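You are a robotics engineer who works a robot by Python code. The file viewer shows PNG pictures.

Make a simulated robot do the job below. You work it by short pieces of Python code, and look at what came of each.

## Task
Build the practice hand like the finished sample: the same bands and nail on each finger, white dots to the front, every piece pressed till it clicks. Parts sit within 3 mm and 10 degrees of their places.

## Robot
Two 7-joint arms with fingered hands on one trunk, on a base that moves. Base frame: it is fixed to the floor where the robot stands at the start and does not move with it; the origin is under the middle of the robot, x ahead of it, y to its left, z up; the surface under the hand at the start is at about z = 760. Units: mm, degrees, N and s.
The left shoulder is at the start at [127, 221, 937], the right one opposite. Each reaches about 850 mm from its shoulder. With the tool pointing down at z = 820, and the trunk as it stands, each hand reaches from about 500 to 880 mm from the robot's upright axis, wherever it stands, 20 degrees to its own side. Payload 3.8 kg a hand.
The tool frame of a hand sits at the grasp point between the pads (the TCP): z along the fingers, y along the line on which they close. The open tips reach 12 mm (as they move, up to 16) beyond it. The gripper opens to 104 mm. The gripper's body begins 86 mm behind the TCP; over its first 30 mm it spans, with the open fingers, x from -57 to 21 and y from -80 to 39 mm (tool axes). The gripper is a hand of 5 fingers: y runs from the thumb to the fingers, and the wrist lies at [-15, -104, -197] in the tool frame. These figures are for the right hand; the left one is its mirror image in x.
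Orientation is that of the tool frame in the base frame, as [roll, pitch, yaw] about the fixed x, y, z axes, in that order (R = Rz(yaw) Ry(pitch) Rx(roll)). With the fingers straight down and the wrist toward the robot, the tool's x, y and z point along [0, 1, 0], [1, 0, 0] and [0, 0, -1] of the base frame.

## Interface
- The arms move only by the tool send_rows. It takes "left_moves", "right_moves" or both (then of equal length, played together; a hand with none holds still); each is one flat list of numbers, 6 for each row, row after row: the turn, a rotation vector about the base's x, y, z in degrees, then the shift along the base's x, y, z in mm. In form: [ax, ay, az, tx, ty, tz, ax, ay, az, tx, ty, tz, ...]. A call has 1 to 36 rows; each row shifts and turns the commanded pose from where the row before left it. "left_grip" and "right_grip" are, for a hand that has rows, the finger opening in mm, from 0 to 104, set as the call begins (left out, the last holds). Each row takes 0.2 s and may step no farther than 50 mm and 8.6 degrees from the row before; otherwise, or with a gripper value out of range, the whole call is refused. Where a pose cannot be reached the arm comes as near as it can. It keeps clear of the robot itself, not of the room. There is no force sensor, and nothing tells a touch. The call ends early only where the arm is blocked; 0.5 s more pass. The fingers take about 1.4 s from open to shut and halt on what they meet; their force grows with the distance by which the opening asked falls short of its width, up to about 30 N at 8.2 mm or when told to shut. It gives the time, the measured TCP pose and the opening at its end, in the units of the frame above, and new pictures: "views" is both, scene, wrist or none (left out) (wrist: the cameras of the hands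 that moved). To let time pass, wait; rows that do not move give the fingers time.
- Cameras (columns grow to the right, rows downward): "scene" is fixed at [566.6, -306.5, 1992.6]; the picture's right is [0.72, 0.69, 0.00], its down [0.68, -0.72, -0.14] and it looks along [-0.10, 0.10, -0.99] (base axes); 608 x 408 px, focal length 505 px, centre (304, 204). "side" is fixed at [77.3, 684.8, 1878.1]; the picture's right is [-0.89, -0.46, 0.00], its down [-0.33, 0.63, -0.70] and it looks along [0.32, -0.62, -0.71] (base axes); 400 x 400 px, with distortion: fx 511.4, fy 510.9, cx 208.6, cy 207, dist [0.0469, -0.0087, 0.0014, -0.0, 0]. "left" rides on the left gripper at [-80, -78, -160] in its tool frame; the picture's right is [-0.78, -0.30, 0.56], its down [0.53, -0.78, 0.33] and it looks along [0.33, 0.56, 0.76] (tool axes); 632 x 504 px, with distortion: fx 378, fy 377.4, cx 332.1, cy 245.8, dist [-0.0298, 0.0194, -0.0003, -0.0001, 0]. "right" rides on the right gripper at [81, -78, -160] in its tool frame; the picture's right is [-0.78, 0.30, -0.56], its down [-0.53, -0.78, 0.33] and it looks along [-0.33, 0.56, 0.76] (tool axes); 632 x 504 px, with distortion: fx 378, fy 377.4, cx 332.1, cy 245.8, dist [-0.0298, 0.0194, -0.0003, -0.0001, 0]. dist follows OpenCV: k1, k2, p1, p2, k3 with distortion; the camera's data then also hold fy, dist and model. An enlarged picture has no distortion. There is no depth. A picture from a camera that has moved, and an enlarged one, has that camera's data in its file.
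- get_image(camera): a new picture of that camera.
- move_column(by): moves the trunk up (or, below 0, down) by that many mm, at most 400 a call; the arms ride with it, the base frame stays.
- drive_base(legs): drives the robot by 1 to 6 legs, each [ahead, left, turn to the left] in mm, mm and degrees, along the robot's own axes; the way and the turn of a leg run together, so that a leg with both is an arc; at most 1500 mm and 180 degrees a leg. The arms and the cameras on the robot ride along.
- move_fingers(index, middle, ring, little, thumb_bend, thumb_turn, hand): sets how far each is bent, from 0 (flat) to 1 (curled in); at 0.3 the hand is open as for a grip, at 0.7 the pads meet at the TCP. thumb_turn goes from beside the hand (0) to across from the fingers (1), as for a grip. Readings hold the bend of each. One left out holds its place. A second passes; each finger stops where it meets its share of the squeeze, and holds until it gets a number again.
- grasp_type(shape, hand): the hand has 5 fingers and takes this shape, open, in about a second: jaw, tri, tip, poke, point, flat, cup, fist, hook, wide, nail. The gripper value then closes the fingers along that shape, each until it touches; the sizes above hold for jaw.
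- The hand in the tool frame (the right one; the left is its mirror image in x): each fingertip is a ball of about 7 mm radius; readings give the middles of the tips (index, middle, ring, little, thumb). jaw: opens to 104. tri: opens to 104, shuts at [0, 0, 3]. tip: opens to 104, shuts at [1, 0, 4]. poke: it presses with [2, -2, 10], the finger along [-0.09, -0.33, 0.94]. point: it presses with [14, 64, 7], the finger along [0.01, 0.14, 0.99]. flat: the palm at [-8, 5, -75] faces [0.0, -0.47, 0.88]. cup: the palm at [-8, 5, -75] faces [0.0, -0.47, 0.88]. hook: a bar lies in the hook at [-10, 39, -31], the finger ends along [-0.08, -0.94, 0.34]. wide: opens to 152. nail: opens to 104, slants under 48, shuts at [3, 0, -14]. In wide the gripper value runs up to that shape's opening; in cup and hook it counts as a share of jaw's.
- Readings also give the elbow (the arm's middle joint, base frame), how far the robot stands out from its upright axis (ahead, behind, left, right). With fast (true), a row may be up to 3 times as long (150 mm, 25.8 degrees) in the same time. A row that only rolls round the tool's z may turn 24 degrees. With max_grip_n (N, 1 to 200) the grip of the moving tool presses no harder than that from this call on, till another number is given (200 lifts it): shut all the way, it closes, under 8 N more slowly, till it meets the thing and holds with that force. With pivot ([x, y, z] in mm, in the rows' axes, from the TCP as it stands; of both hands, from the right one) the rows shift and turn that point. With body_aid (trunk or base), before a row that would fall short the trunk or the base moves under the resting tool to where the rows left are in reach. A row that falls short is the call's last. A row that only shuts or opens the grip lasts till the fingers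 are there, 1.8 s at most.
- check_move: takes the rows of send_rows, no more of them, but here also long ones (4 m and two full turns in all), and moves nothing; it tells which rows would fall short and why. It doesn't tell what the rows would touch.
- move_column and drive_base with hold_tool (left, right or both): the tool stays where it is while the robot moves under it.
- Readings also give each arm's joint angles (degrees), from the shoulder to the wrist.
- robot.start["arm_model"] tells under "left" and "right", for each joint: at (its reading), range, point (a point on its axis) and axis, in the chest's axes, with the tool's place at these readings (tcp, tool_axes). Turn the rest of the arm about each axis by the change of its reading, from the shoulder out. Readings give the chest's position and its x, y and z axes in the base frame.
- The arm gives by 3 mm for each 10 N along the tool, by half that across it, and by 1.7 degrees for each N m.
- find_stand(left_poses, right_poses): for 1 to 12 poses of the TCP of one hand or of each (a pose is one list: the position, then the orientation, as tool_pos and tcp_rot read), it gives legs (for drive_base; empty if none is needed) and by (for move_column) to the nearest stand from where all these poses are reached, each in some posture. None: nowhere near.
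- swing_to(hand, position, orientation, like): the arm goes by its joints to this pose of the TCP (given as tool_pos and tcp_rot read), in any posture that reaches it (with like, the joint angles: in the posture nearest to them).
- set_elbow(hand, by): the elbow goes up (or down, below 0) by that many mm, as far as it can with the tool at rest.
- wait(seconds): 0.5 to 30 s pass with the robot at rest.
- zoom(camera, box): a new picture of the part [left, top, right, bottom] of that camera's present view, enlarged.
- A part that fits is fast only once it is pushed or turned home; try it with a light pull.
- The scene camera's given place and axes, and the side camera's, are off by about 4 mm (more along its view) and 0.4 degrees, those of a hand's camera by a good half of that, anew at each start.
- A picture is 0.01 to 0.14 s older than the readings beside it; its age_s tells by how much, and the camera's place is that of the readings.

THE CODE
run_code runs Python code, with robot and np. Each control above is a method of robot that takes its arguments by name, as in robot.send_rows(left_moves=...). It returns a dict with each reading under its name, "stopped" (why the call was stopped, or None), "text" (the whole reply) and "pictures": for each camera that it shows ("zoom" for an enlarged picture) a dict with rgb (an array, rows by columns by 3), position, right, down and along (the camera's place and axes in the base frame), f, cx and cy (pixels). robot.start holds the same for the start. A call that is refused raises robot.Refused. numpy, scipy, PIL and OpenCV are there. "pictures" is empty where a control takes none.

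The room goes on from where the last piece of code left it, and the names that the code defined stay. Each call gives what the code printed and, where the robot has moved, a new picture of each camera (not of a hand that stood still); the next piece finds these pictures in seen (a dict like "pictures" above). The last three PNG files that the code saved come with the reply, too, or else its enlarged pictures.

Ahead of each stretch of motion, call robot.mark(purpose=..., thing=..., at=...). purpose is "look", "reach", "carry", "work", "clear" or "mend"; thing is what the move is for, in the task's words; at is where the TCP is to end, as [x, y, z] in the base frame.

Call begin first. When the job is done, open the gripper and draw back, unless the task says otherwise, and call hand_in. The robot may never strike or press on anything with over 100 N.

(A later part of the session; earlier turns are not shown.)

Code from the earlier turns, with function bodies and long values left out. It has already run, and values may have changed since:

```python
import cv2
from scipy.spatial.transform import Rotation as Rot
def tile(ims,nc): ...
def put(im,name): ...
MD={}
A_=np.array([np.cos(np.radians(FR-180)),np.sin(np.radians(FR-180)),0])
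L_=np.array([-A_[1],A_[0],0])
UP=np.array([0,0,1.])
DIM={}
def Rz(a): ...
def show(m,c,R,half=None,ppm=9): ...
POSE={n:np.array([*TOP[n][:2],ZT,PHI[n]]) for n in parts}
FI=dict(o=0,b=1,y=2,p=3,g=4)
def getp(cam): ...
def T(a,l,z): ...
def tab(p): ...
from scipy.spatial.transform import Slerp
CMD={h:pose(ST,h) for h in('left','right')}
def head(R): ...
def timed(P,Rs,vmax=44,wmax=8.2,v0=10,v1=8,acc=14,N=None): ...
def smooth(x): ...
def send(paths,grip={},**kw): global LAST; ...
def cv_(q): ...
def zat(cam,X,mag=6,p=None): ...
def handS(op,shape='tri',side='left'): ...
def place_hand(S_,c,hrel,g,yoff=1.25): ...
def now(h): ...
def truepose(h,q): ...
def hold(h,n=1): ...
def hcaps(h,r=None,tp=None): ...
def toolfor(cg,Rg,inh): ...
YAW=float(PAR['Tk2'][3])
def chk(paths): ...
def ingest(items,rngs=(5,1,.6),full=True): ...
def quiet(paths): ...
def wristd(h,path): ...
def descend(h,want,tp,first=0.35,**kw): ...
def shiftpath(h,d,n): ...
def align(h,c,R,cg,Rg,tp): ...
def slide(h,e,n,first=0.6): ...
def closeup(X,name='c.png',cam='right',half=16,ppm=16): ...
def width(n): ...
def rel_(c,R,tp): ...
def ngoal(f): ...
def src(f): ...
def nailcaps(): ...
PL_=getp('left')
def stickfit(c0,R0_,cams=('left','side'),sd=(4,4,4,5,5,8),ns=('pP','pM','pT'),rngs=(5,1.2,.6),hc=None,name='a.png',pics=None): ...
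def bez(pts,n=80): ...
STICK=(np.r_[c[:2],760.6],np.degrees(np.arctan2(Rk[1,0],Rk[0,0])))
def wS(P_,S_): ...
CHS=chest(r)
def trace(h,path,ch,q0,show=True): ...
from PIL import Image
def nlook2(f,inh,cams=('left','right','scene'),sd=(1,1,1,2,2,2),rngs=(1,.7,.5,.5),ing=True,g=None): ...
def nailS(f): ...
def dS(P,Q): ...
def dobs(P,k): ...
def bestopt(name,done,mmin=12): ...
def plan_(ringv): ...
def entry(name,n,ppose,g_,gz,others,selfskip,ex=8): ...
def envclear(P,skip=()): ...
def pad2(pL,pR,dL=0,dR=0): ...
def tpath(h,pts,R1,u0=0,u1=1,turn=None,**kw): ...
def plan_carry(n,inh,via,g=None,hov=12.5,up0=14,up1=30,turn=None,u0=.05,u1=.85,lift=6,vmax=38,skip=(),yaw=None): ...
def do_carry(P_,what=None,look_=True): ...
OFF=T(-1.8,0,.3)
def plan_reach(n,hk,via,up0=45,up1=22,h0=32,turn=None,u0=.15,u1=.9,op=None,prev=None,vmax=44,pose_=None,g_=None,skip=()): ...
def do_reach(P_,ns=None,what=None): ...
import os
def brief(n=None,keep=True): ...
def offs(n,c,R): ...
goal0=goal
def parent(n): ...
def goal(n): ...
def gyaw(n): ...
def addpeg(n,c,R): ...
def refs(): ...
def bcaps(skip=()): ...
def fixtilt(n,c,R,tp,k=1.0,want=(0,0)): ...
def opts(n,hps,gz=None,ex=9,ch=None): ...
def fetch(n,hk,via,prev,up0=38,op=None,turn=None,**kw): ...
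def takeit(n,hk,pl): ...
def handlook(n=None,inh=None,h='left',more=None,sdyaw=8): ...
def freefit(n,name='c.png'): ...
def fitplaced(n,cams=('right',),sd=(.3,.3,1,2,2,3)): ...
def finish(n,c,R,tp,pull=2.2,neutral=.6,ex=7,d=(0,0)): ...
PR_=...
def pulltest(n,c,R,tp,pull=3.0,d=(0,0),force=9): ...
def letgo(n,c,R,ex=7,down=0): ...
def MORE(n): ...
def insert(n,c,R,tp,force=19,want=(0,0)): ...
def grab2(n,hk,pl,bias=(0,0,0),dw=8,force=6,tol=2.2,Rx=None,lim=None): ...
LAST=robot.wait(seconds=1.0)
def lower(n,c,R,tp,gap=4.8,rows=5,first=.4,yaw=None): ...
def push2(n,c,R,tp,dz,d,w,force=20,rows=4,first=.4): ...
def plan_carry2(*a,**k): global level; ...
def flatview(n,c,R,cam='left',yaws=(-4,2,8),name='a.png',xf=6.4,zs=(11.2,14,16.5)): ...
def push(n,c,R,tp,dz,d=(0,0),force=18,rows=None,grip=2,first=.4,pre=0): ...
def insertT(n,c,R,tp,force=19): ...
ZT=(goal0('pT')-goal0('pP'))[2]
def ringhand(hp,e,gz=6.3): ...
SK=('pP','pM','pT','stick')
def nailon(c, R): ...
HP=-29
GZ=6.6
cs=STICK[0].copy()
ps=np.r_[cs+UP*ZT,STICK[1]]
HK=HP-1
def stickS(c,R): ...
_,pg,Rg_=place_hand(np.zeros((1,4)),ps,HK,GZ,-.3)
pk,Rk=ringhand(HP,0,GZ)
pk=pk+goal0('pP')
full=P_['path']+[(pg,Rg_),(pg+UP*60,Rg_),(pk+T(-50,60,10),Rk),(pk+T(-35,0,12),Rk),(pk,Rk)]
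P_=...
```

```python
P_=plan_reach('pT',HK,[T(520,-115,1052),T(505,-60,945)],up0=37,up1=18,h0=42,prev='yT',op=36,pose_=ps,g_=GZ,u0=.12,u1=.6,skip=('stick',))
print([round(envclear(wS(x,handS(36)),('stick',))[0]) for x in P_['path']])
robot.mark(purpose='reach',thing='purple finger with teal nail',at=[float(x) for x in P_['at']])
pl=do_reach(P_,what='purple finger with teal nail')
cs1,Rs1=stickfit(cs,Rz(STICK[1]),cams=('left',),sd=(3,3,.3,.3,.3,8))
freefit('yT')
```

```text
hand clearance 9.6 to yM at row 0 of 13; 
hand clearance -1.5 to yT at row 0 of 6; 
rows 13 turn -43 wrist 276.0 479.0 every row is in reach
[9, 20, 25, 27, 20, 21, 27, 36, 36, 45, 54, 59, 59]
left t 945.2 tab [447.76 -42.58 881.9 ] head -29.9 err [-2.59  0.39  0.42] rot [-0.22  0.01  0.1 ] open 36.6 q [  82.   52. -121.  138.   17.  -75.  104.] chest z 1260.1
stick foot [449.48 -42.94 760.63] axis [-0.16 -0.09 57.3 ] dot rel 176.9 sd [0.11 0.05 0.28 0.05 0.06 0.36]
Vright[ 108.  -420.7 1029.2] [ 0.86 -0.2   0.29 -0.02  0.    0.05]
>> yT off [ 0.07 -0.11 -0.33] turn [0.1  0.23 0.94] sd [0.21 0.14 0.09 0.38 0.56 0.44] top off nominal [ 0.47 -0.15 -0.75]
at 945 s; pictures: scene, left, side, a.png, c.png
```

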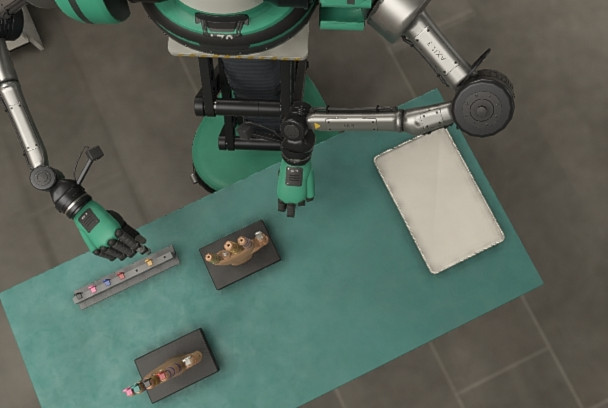

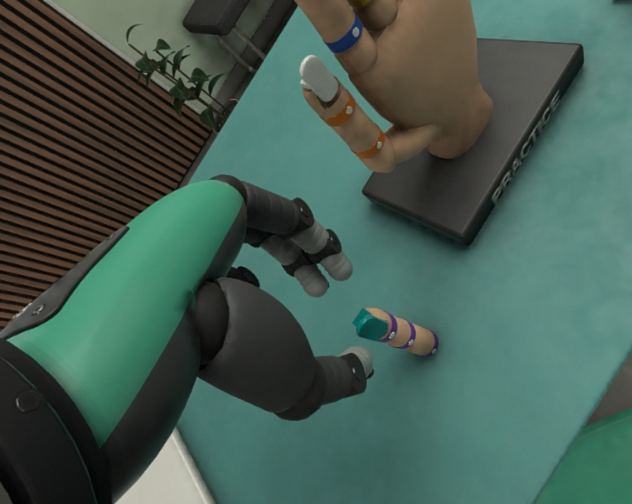

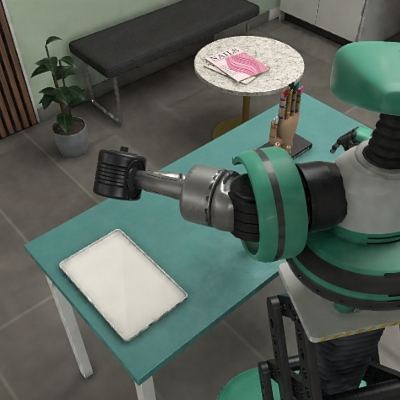

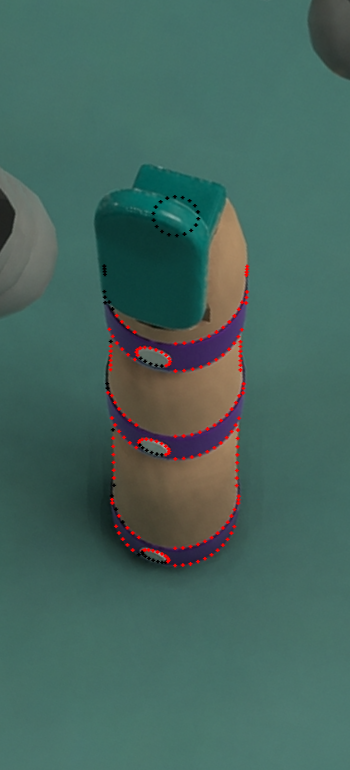

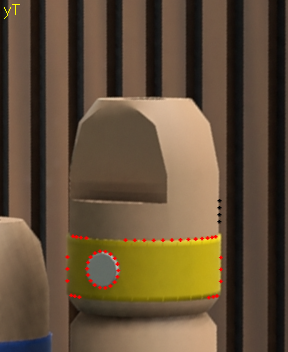

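```python
ps=np.r_[cs1[:2],760.6+ZT,STICK[1]]; ps[2]=cs1[2]+ZT
_,pg,Rg_=place_hand(np.zeros((1,4)),ps,HK,GZ,-.1)
tp=now('left'); path=descend('left',(pg,Rg_),tp,v0=8,v1=4,acc=6)
print(len(path),tab(path[-1][0]))
send(dict(left=path),dict(left=31),max_grip_n=6)
def stickin(c,R,**k):
    c,R=stickfit(c,R,cams=('left',),**k); tp=now('left'); i=rel_(c+R@UP*ZT,R,tp); print('pT base in hand',i[0],'axis',i[1]@UP,'tips',np.array(LAST['left_fingertips'])[[0,1,4]].tolist()); return c,R,tp
c,R,tp=stickin(cs1,Rs1,sd=(2,2,.3,.3,.3,3))
```

```text
5 [451.47 -45.57 838.9 ]
left t 946.6 tab [450.18 -46.15 839.2 ] head -30.0 err [-1.29 -0.59  0.3 ] rot [-0.32  0.05 -0.03] open 32.3 q [  78.   48. -124.  131.   11.  -73.  108.] chest z 1259.9
stick foot [450.28 -44.45 760.61] axis [-0.14 -0.05 57.3 ] dot rel 176.9 sd [0.11 0.05 0.26 0.04 0.06 0.31]
pT base in hand [ 0.19 -0.73 10.17] axis [-0.01 -0.   -1.  ] tips [[-8.5, 22.3, 4.2], [8.8, 22.1, 4.1], [-0.2, -23.3, 3.1]]
at 947 s; pictures: scene, left, side, a.png
```

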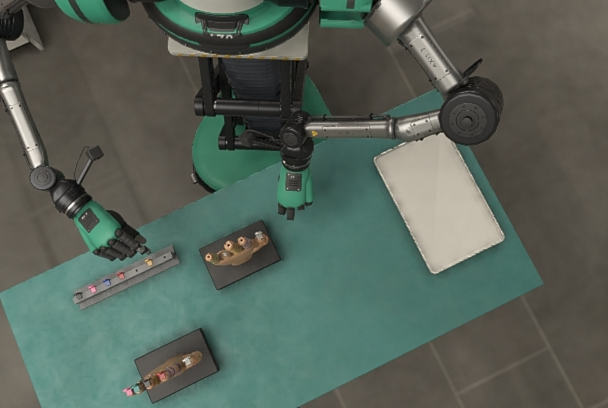

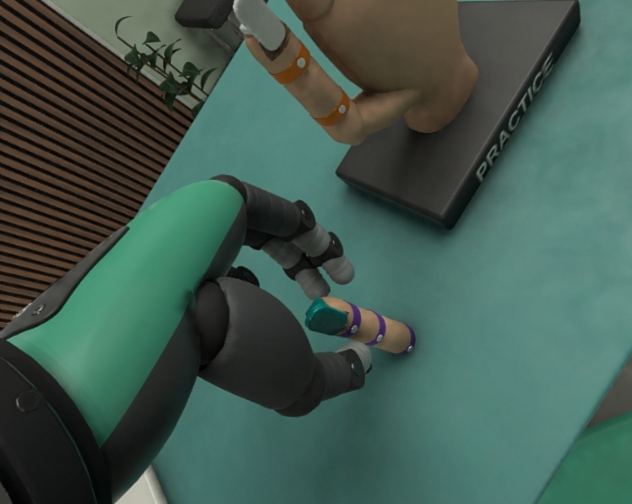

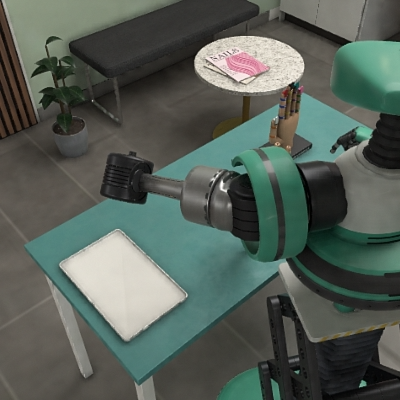

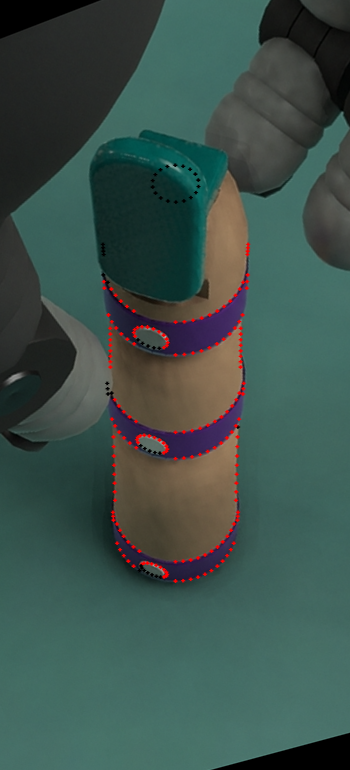

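```python
send(dict(left=hold('left')),dict(left=width('pT')-8),max_grip_n=7)
c,R,tp=stickin(c,R,sd=(2,2,.5,3,3,3))
```

```text
left t 947.7 tab [450.33 -45.99 839.3 ] head -29.8 err [-1.14 -0.42  0.4 ] rot [-0.36  0.18  0.17] open 14.4 q [  78.   48. -124.  131.   11.  -73.  108.] chest z 1259.9
stick foot [450.99 -45.22 760.86] axis [ 0.83 -0.42 57.29] dot rel 178.4 sd [0.16 0.07 0.41 0.05 0.09 0.33]
pT base in hand [-0.12  1.43 10.03] axis [-0.    0.02 -1.  ] tips [[-8.0, 12.6, 3.4], [8.7, 14.6, 3.7], [-0.1, -13.6, 2.4]]
at 948 s; pictures: scene, left, side, a.png
```

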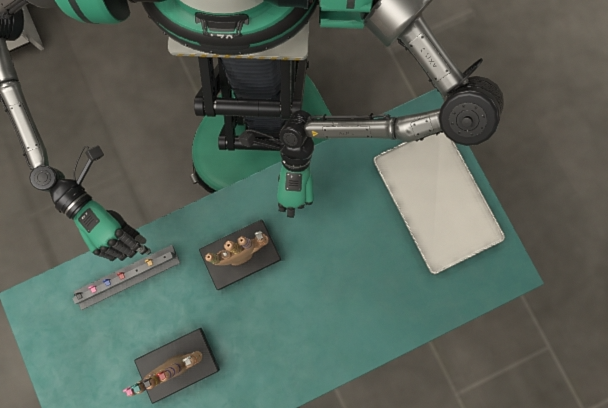

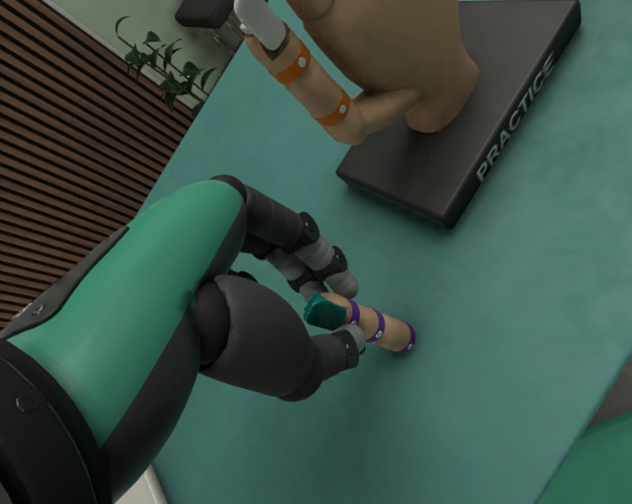

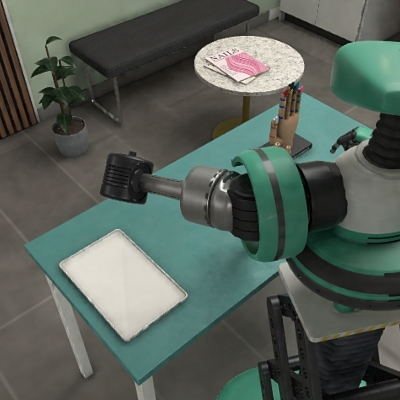

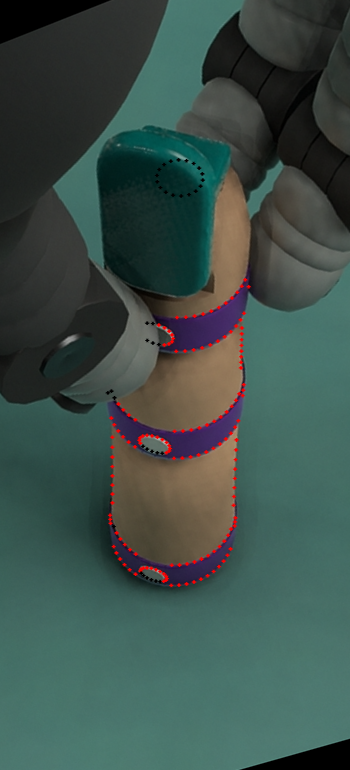

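```python
inhS=rel_(c,R,tp); print(inhS[0])
def unitclear(path,inh,op=15):
    U=stickS(inh[0],inh[1]); H=handS(op); pp=[CMD['left']]+list(path); o=[]
    for a,b_ in zip(pp[:-1],pp[1:]):
        v=[]
        for t in(.33,.67,1):
            x=(a[0]+(b_[0]-a[0])*t+OFF,b_[1] if t>.5 else a[1]); Wu=wS(x,U)
            aa=Wu[:,:3]@A_; ll=Wu[:,:3]@L_; pl_=(np.linalg.norm(np.c_[np.maximum(np.abs(aa-520)-58,0),np.maximum(np.abs(ll+190)-88,0),np.maximum(Wu[:,2]-787,0)],axis=1)-Wu[:,3]).min()
            v.append((envclear(wS(x,H),SK),envclear(Wu,SK),pl_))
        h_=min(k[0] for k in v); u_=min(k[1] for k in v); o.append('%s h%.0f %s u%.0f %s pl%.0f'%(tab(b_[0]).round().tolist(),*h_,*u_,min(k[2] for k in v)))
    print('\n'.join(o))
pk,Rk=toolfor(goal0('pP'),Rz(YAW),inhS); print(tab(pk),head(Rk))
s=CMD['left']; a0=s[0]+UP*10; hov=pk+T(-30,0,13)-OFF
CMD['left']=(a0,s[1])
path=tpath('left',[a0+UP*50,T(440,-90,920),T(440,-215,1012),hov],Rk,.1,.9,vmax=34,v0=7,v1=6,acc=7)
unitclear(path+[(hov+T(10*k,0,0),Rk) for k in(1,2,3)]+[(hov+T(30,0,-z),Rk) for z in(6,13)],inhS); print(wristd('left',path).round())
CMD['left']=s
print(quiet(dict(left=[(a0,s[1])]+path)))
```

```text
[ 0.07  0.27 79.3 ]
[ 511.99 -219.98  999.51] -28.523269997150607
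[451.0, -46.0, 859.0] h55 oT u91 palm pl47
[450.0, -51.0, 874.0] h52 white u88 palm pl44
[449.0, -64.0, 893.0] h46 white u79 oP pl42
[447.0, -84.0, 914.0] h39 white u66 oP pl42
[446.0, -109.0, 934.0] h32 white u53 white pl52
[447.0, -135.0, 954.0] h25 bT u46 oP pl71
[450.0, -160.0, 971.0] h9 bT u40 palm pl89
[454.0, -181.0, 986.0] h3 bT u37 palm pl106
[460.0, -198.0, 998.0] h-3 yT u32 palm pl119
[468.0, -210.0, 1006.0] h-5 yT u28 yP pl129
[476.0, -218.0, 1011.0] h1 yT u22 palm pl137
[484.0, -220.0, 1012.0] h5 yT u17 palm pl140
[494.0, -220.0, 1012.0] h6 yT u9 palm pl141
[504.0, -220.0, 1012.0] h7 yT u2 palm pl141
[514.0, -220.0, 1012.0] h5 yT u1 palm pl141
[514.0, -220.0, 1006.0] h5 yT u-5 palm pl135
[514.0, -220.0, 999.0] h2 yT u-12 palm pl128
[303. 296. 291. 293. 302. 316. 332. 349. 363. 376. 386. 391.]
every row is in reach
left fingertips at the last pose, as now bent (base frame): [[376.0, -391.0, 1009.0], [389.0, -380.0, 1009.0], [387.0, -353.0, 1072.0], [395.0, -345.0, 1078.0], [364.0, -365.0, 1009.0]]
at 948 s; pictures: scene, side
```

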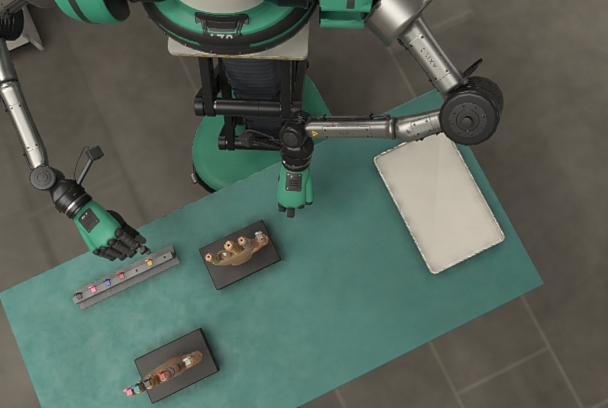

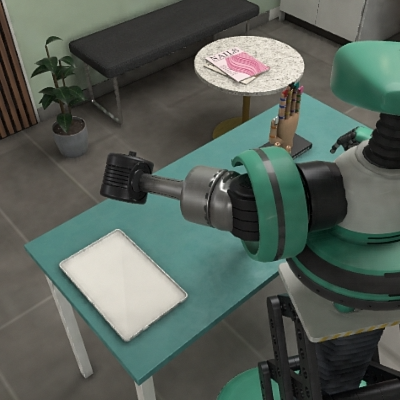

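```python
hov=pk+T(-28,-.5,15)-OFF
CMD['left']=(a0,s[1])
path=tpath('left',[a0+UP*45,T(425,-100,920),T(405,-190,1020),T(435,-228,1022),hov],Rk,.1,.9,vmax=32,v0=7,v1=6,acc=7)
unitclear(path,inhS); print(wristd('left',path).round())
CMD['left']=s
print(quiet(dict(left=[(a0,s[1])]+path)))
tr=trace('left',path,CHS,LAST['left_joint angles']); print(tr[::3])
Pr=now('right'); print(tab(Pr[0]), tab(Pr[0]+Pr[1]@[81,-78,-160]), [tab(x[0]+x[1]@[-80,-78,-160]).round() for x in path[-5:]])
```

```text
[451.0, -47.0, 859.0] h55 oT u91 palm pl46
[448.0, -53.0, 874.0] h51 white u88 palm pl43
[443.0, -66.0, 892.0] h47 white u81 oP pl41
[437.0, -85.0, 913.0] h45 white u73 oP pl43
[432.0, -107.0, 934.0] h41 white u67 white pl56
[428.0, -130.0, 954.0] h40 white u65 oP pl76
[427.0, -154.0, 974.0] h32 bT u64 palm pl96
[429.0, -178.0, 992.0] h27 bT u62 palm pl114
[436.0, -199.0, 1007.0] h21 yT u57 yP pl129
[450.0, -214.0, 1015.0] h15 yT u46 yP pl140
[465.0, -220.0, 1016.0] h12 yT u34 palm pl144
[478.0, -221.0, 1015.0] h10 yT u23 gP pl144
[486.0, -220.0, 1014.0] h8 yT u17 palm pl143
[303. 296. 291. 290. 295. 305. 318. 336. 355. 372. 383. 389. 392.]
every row is in reach
left fingertips at the last pose, as now bent (base frame): [[378.0, -392.0, 1011.0], [391.0, -382.0, 1011.0], [389.0, -354.0, 1074.0], [397.0, -346.0, 1080.0], [366.0, -366.0, 1011.0]]
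[([82.0, 47.0, -125.0, 133.0, 14.0, -73.0, 108.0], [576.0, 74.0, 1207.0]), ([88.0, 41.0, -119.0, 136.0, 26.0, -80.0, 109.0], [573.0, 34.0, 1230.0]), ([92.0, 29.0, -108.0, 130.0, 41.0, -86.0, 108.0], [553.0, -27.0, 1252.0]), ([94.0, 22.0, -101.0, 118.0, 49.0, -86.0, 101.0], [535.0, -59.0, 1267.0]), ([95.0, 24.0, -101.0, 113.0, 50.0, -81.0, 96.0], [540.0, -51.0, 1269.0])]
[ 424.8  -364.08  944.42] [ 248.85 -355.47 1029.36] [array([ 328., -230., 1166.]), array([ 341., -245., 1174.]), array([ 356., -252., 1175.]), array([ 369., -253., 1174.]), array([ 377., -252., 1173.])]
at 948 s; pictures: scene, side
```

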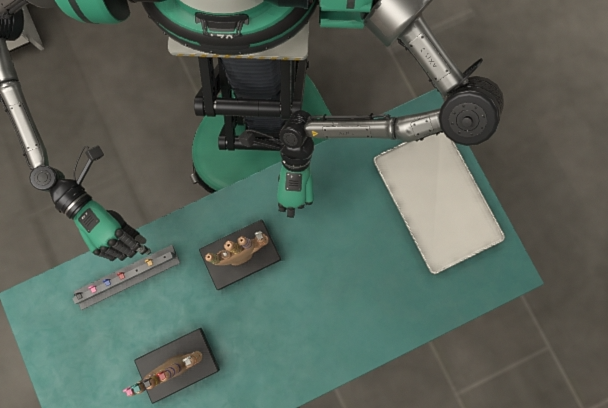

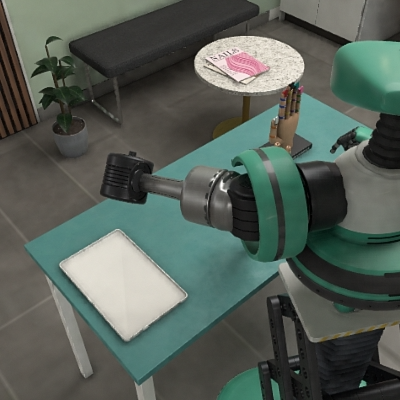

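```python
robot.mark(purpose='carry',thing='purple finger with teal nail to the ring knuckle',at=[float(x) for x in pk])
send(dict(left=shiftpath('left',UP*10,2)))
tp=now('left'); c,R,tp=stickin(tp[0]+tp[1]@inhS[0],tp[1]@inhS[1],sd=(1,1,1.5,3,3,2)); i2=rel_(c,R,tp); print(i2[0]-inhS[0])
if np.linalg.norm(i2[0]-inhS[0])<3 and abs(i2[0][2]-inhS[0][2])<1.2:
    inhS=i2; STICK0=STICK; STICK=None
    send(dict(left=path))
    tp=now('left'); c,R,tp=stickin(tp[0]+tp[1]@inhS[0],tp[1]@inhS[1],sd=(1,1,1.5,3,3,2)); print(rel_(c,R,tp)[0]); put(getp('right')['rgb'],'b.png')
```

```text
left t 948.6 tab [450.55 -44.3  849.6 ] head -29.8 err [-0.92  1.26  0.7 ] rot [-0.36  0.18  0.17] open 9.7 q [  78.   49. -123.  132.   12.  -73.  107.] chest z 1259.9
stick foot [448.94 -44.74 769.2 ] axis [ 1.86 -0.5  57.27] dot rel 175.9 sd [0.25 0.08 0.63 0.06 0.12 0.34]
pT base in hand [-0.57  1.41 10.46] axis [ 0.01  0.03 -1.  ] tips [[-8.6, 11.8, 4.0], [8.5, 12.4, 3.5], [0.3, -12.3, 3.1]]
[-1.02 -1.15  0.4 ]
left t 951.9 tab [ 484.23 -219.72 1014.2 ] head -28.6 err [-1.56  0.76 -0.01] rot [ 0.08  0.03 -0.07] open 11.8 q [ 92.  24. -97. 114.  48. -84.  94.] chest z 1259.6
stick foot [ 486.5  -222.04  937.41] axis [ 0.11  1.12 57.29] dot rel 178.3 sd [0.32 0.1  0.75 0.07 0.14 0.35]
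pT base in hand [-0.78  1.6   9.4 ] axis [ 0.02  0.01 -1.  ] tips [[-9.1, 11.8, 3.3], [8.5, 12.4, 3.5], [-0.4, -12.1, 2.1]]
[-1.91  1.   78.66]
at 952 s; pictures: scene, left, side, a.png, b.png
```

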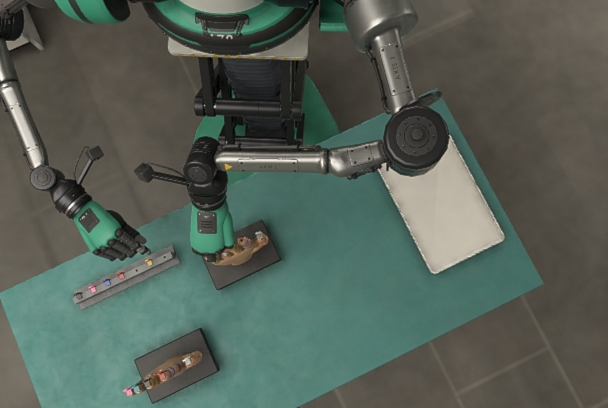

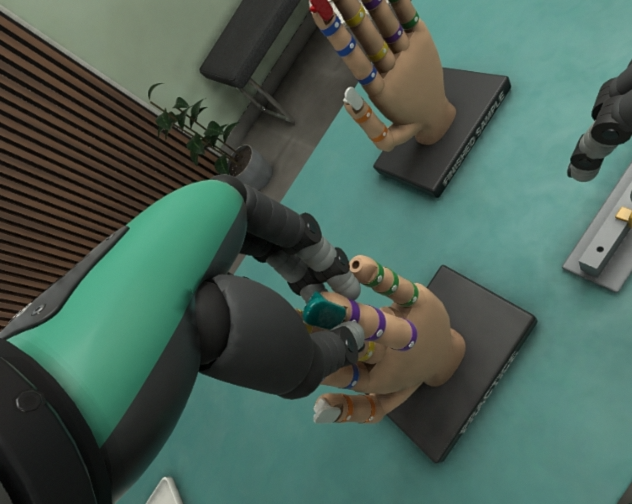

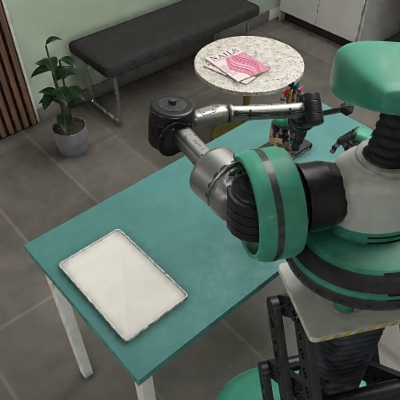

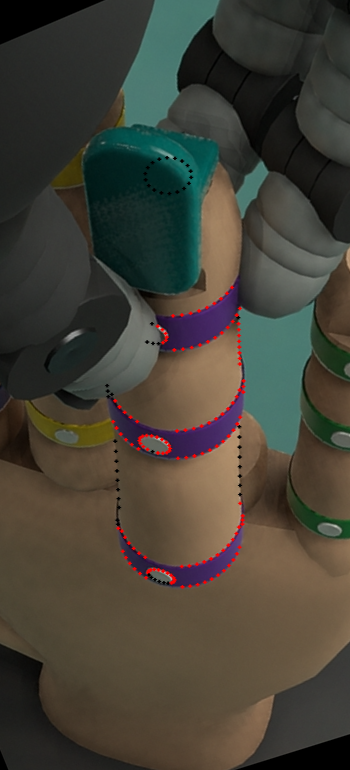

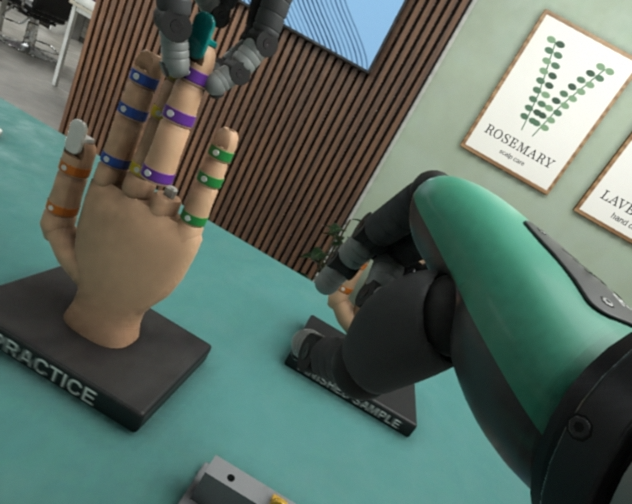

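```python
def ucaps(c,R): return [(c+R@UP*z,10.9 if z<66 else 10) for z in np.arange(6,108,4)]+[(c+R@(UP*2+6*np.array([np.cos(u),np.sin(u),0])),5) for u in np.arange(0,6.28,.6)]
def ulook(inh,sd=(2,2,2,3,3,4),rngs=(3,1,.6),full=False,skipk3=False):
    global PL_,PR_
    PL_=getp('left'); PR_=getp('right'); tp=now('left'); hc=hcaps('left',tp=tp)+hcaps('right',tp=now('right'))
    c,R=tp[0]+tp[1]@inh[0],tp[1]@inh[1]; hc2=hc+ucaps(c,R)+nailcaps(); it=[]
    ks=[k for k in refs()+['oP','gP','bP','yP','gM'] if not(skipk3 and k=='k3')]
    for cam,p in(('left',PL_),('right',PR_)):
        for k in ks: it.append((k,zat(cam,POSE[k][:3]+UP*(DIM[k]['L']*.5+3),p=p,mag=5.5),hc2+bcaps((k,'k%d'%FI[k[0]]) if k[0]!='k' else (k,))))
    ms=ingest(it,rngs=(4,1,.6),full=full); put(tile([show(m,POSE[m['n']][:3],Rz(POSE[m['n']][3]),26,4) for m in ms],9),'b.png')
    tp=truepose('left',PL_); c,R=tp[0]+tp[1]@inh[0],tp[1]@inh[1]
    qs=[zat(cam,c+R@UP*42,p=p,mag=m_) for cam,p,m_ in(('left',PL_,4.2),('right',PR_,3.0))]
    c,R=stickfit(c,R,sd=sd,rngs=rngs,hc=hcaps('left',tp=tp)+bcaps(),pics=[cv_(q) for q in qs])
    print('>> off goal',*offs('pP',c,R),'| true-cmd',tab(tp[0]-CMD['left'][0]),'in hand',rel_(c+R@UP*ZT,R,tp)[0]); return c,R,tp
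inhS=rel_(c,R,tp)
c,R,tp=ulook(inhS); print(tab(goal('pP')),tab(POSE['k3'][:3]),POSE['k3'][3],gyaw('pP'),YAW); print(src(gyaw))
```

```text
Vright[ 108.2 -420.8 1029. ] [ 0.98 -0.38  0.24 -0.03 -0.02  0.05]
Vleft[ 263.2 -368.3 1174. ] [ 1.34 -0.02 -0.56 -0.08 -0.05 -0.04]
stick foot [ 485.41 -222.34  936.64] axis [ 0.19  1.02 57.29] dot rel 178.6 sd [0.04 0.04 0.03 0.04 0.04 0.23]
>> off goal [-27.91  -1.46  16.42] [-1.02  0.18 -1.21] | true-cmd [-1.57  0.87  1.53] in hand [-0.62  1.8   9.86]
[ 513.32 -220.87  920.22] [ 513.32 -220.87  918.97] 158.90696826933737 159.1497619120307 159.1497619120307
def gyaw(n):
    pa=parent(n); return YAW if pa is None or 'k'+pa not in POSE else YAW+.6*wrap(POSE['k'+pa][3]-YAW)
at 952 s; pictures: b.png, a.png
```

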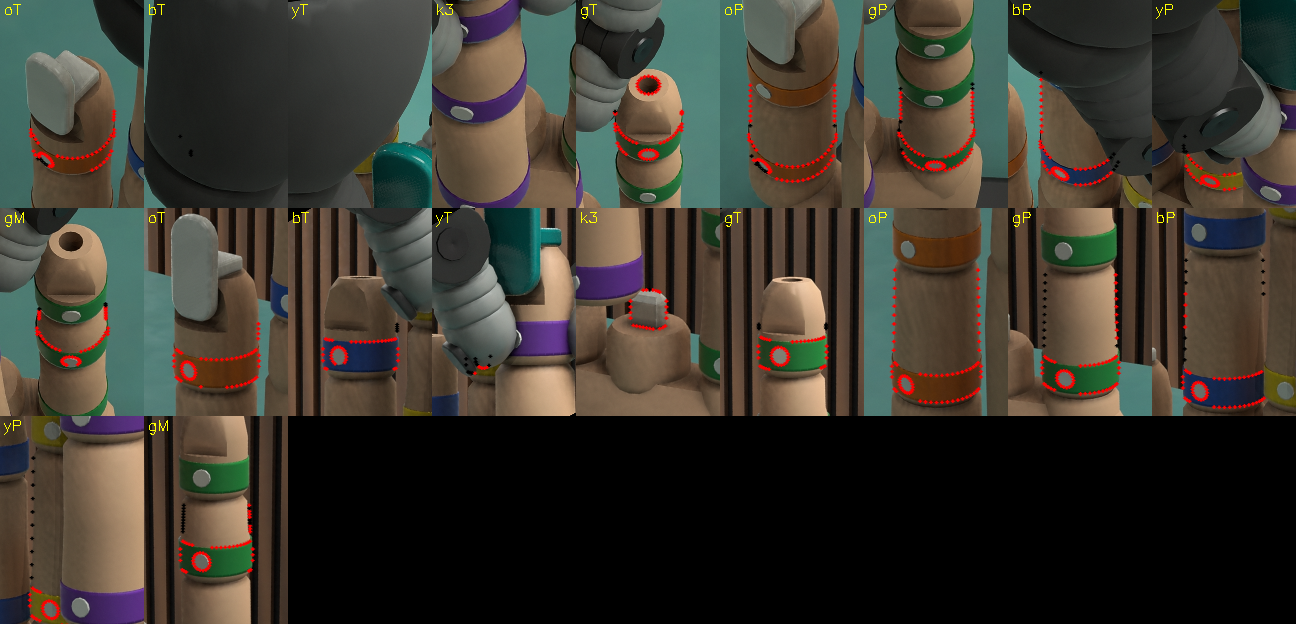

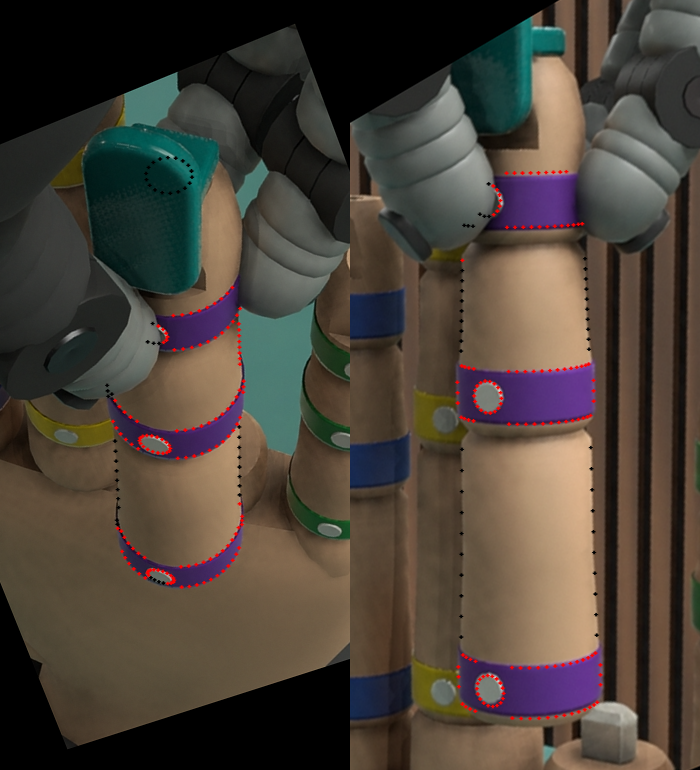

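```python
inhS=rel_(c,R,tp); e=align('left',c,R,goal('pP')+UP*8.8,Rz(YAW-.4),tp); s=CMD['left']
X=bez([s[0],s[0]+.6*(e[0]-s[0])*[1,1,0],np.r_[e[0][:2],s[0][2]],np.r_[e[0][:2],s[0][2]-1],e[0]]); u=smooth(np.linspace(0,1,len(X))/.5)
path=timed(X,Slerp([0,1],Rot.from_matrix([s[1],e[1]]))(u).as_matrix(),vmax=9,v0=4,v1=2.5,acc=2)
OFF0=OFF; OFF=tp[0]-s[0]; unitclear(path+[(e[0]-UP*9,e[1])],inhS,12); OFF=OFF0
if chk(dict(left=path)):
    send(dict(left=path)); c,R,tp=ulook(inhS); v=closeup(goal('pP')+UP*5)
```

```text
[491.0, -220.0, 1014.0] h7 yT u13 gP pl144
[498.0, -220.0, 1014.0] h5 yT u8 palm pl144
[505.0, -220.0, 1014.0] h5 yT u5 palm pl144
[511.0, -220.0, 1013.0] h6 yT u3 palm pl143
[513.0, -220.0, 1010.0] h5 yT u-0 palm pl140
[513.0, -220.0, 1007.0] h5 yT u-3 palm pl137
[513.0, -220.0, 998.0] h1 yT u-12 palm pl128
left t 953.4 tab [ 512.33 -219.69 1006.8 ] head -27.6 err [-1.08  0.76  0.18] rot [-0.19 -0.08  0.11] open 10.2 q [ 91.  25. -98. 110.  48. -82.  91.] chest z 1259.6
Vleft[ 286.3 -382.1 1165.5] [ 0.75  0.4   0.26 -0.06 -0.01  0.02]
Vright[ 108.  -420.8 1029.1] [ 0.96 -0.36  0.04 -0.04 -0.    0.05]
stick foot [ 514.55 -219.6   928.38] axis [-1.13 -0.74 57.28] dot rel 177.8 sd [0.04 0.04 0.03 0.04 0.05 0.23]
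>> off goal [1.23 1.28 8.16] [ 0.76 -1.12 -2.06] | true-cmd [-1.63  0.74  1.28] in hand [-0.18  1.45 10.28]
at 953 s; pictures: scene, left, side, b.png, a.png, c.png
```

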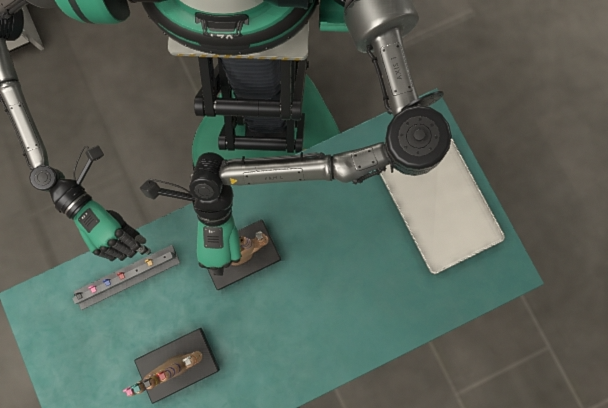

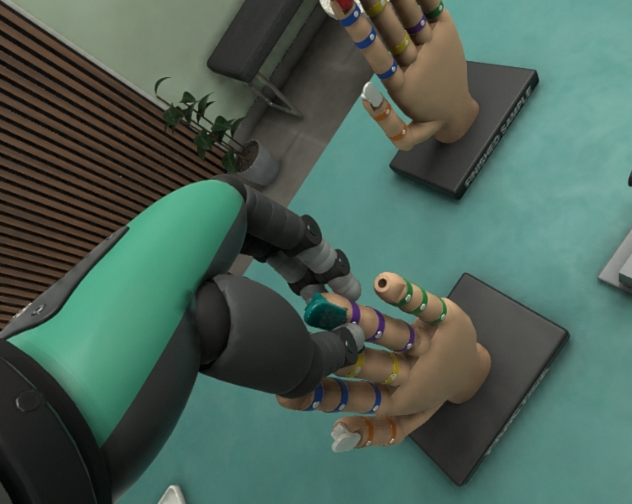

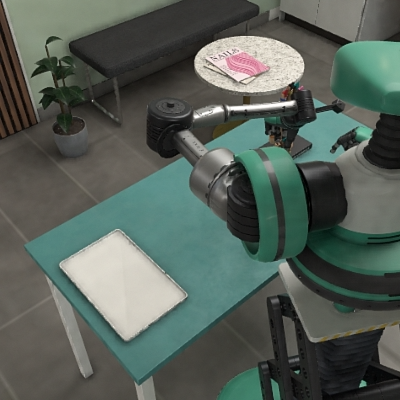

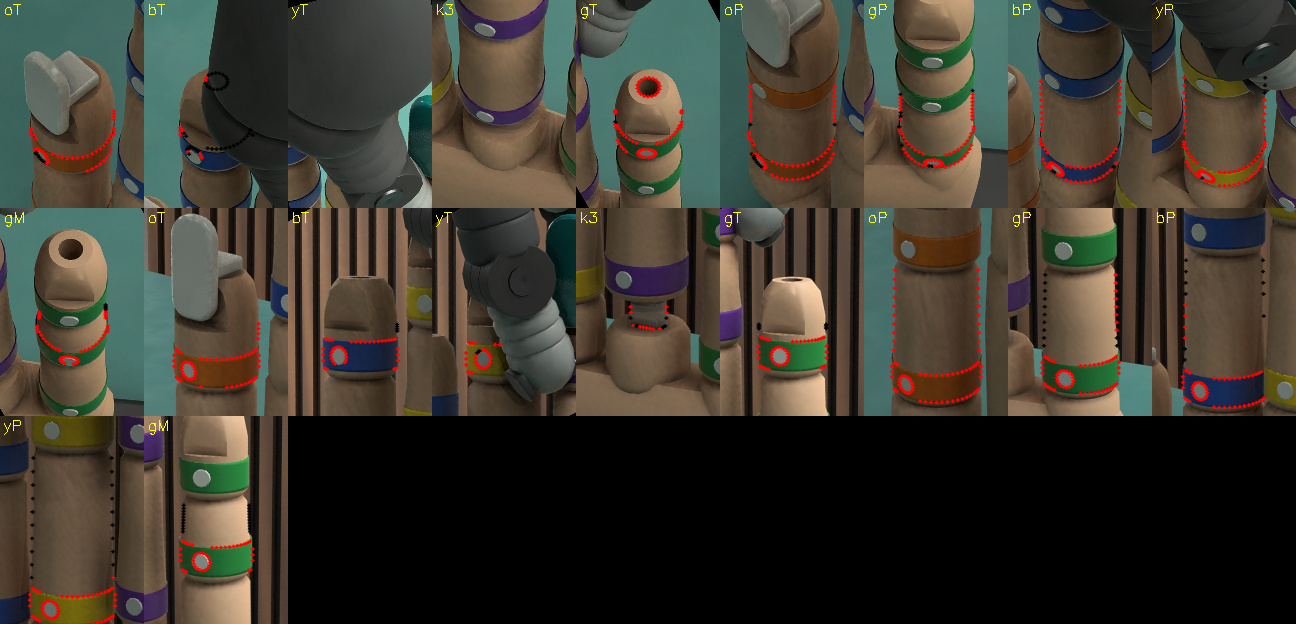

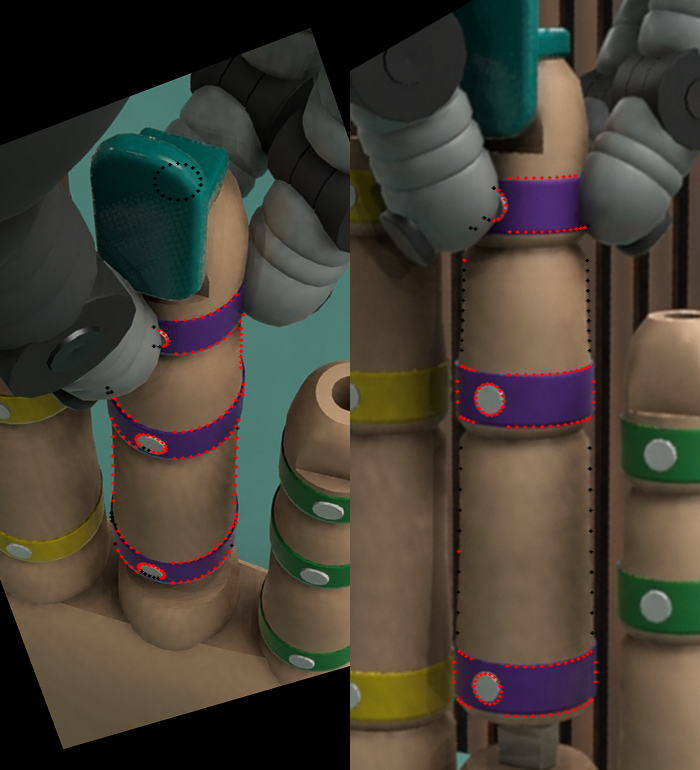

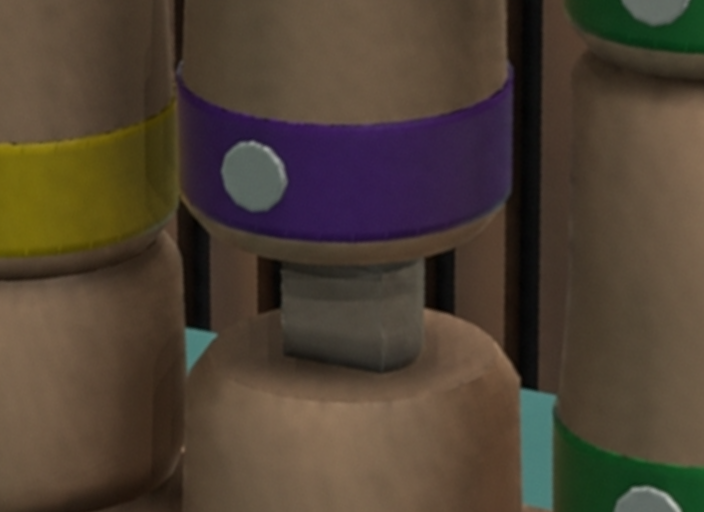

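```python
inhS=rel_(c,R,tp); robot.mark(purpose='work',thing='purple finger (press till it clicks)',at=[float(x) for x in tp[0]+goal('pP')-c])
e=align('left',c,R,goal('pP')+UP*6.2,Rz(YAW-.6),tp); print(tab(e[0]-CMD['left'][0]))
s=CMD['left']; sl=Slerp([0,1],Rot.from_matrix([s[1],e[1]]))
path=[(np.r_[s[0][:2]+u*(e[0]-s[0])[:2],s[0][2]+w*(e[0]-s[0])[2]],sl(u).as_matrix()) for u,w in((.6,0),(1,.1),(1,.4),(1,.7),(1,1))]
send(dict(left=path)); c,R,tp=ulook(inhS,skipk3=True); v=closeup(goal('pP')+UP*5)
```

```text
[ 0.32 -0.28 -1.93]
left t 954.5 tab [ 511.55 -219.34 1007.1 ] head -26.3 err [-2.17  1.39  2.4 ] rot [ 0.13 -0.08 -0.05] open 10.1 q [ 90.  25. -97. 109.  48. -82.  92.] chest z 1259.7
Vleft[ 289.2 -385.7 1165.3] [-0.15  0.49 -0.71 -0.01 -0.04 -0.06]
Vright[ 108.  -420.7 1029.2] [ 0.93 -0.28  0.1  -0.03 -0.01  0.05]
stick foot [ 513.57 -220.65  927.57] axis [-0.37 -0.31 57.3 ] dot rel 178.7 sd [0.04 0.04 0.03 0.04 0.05 0.22]
>> off goal [0.25 0.22 7.35] [ 0.32 -0.37 -1.16] | true-cmd [-1.84  0.48  1.99] in hand [-0.14  1.43  9.84]
at 955 s; pictures: scene, side, b.png, a.png, c.png
```

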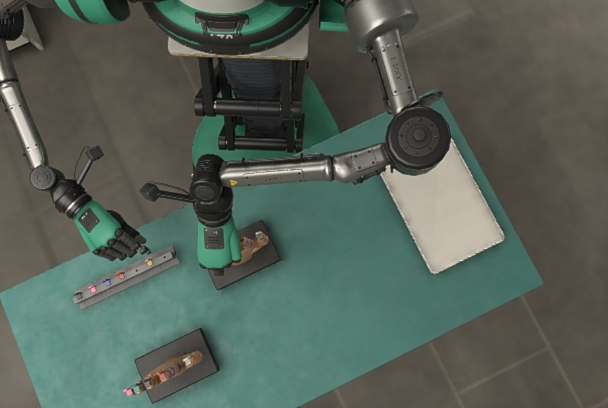

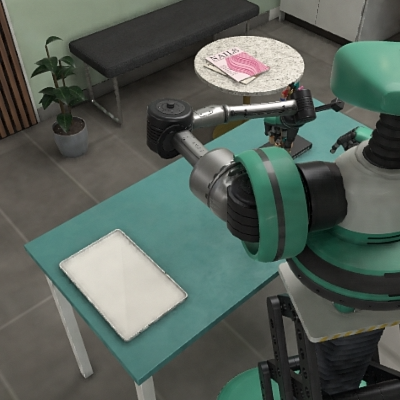

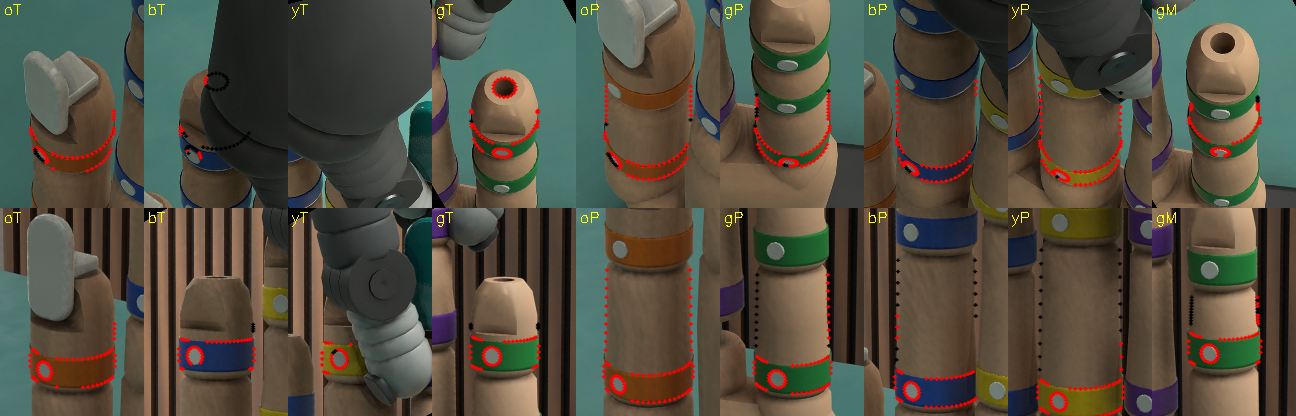

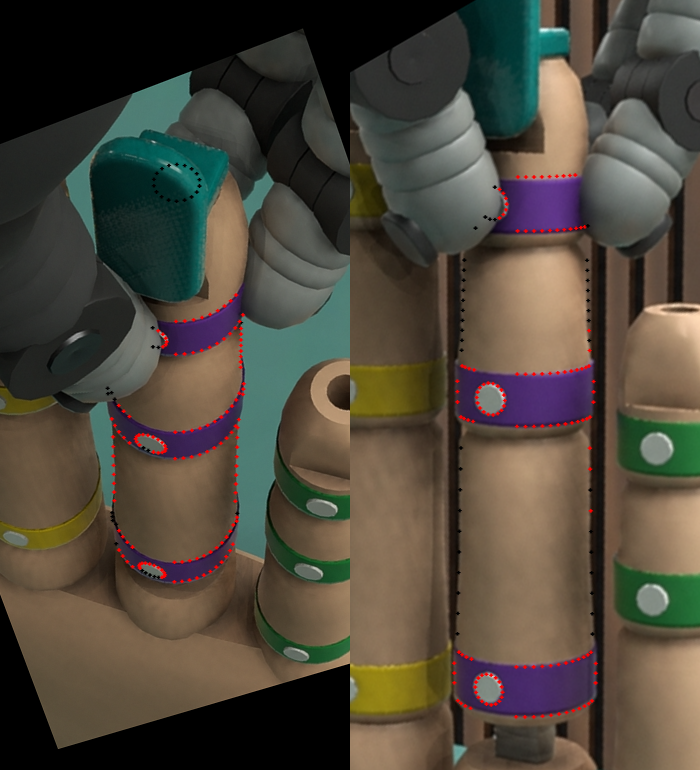

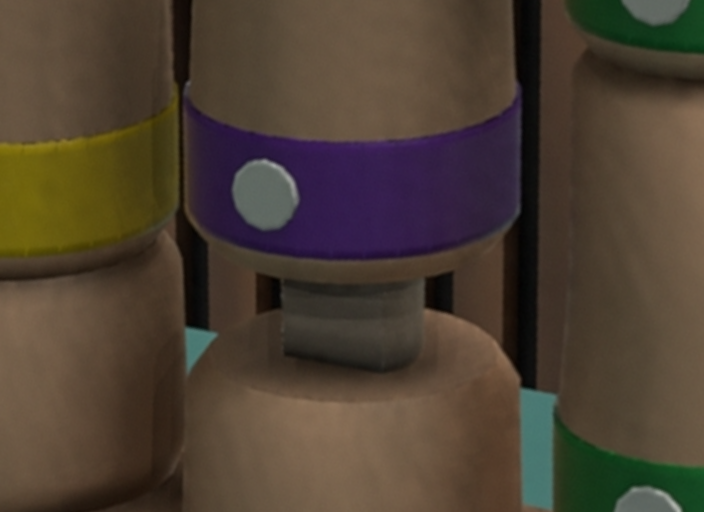

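```python
inhS=rel_(c,R,tp)
send(dict(left=slide('left',(CMD['left'][0]+T(-.1,-.1,-2.0),CMD['left'][1]),3,.4))); c,R,tp=ulook(inhS,skipk3=True)
def ubrief():
    a=np.array(Image.open('a.png')); v=closeup(goal('pP')+UP*5,None,half=17,ppm=11)['rgb']; a=cv2.resize(a,None,fx=.8,fy=.8,interpolation=cv2.INTER_AREA)
    out_=np.hstack([a,np.pad(v,((0,a.shape[0]-v.shape[0]),(0,0),(0,0)))])
    for f in('a.png','b.png','c.png'):
        if os.path.exists(f): os.replace(f,f[0]+'.bak')
    put(out_,'d.png')
ubrief()
```

```text
left t 955.5 tab [ 511.59 -220.29 1003.9 ] head -26.3 err [-2.04  0.55  1.2 ] rot [ 0.08 -0.17 -0.04] open 10.2 q [ 90.  25. -97. 109.  48. -82.  92.] chest z 1259.7
Vleft[ 287.8 -383.5 1162.8] [-1.21 -1.42 -0.42 -0.01 -0.04 -0.07]
Vright[ 107.9 -420.5 1029.2] [ 1.   -0.32  0.08 -0.04 -0.01  0.05]
stick foot [ 513.56 -220.66  926.53] axis [-0.61  0.07 57.3 ] dot rel 178.6 sd [0.04 0.04 0.03 0.04 0.05 0.22]
>> off goal [0.24 0.21 6.3 ] [-0.06 -0.61 -1.28] | true-cmd [-1.98  1.05  2.56] in hand [-0.18  1.38  9.45]
at 956 s; pictures: scene, side, d.png
```

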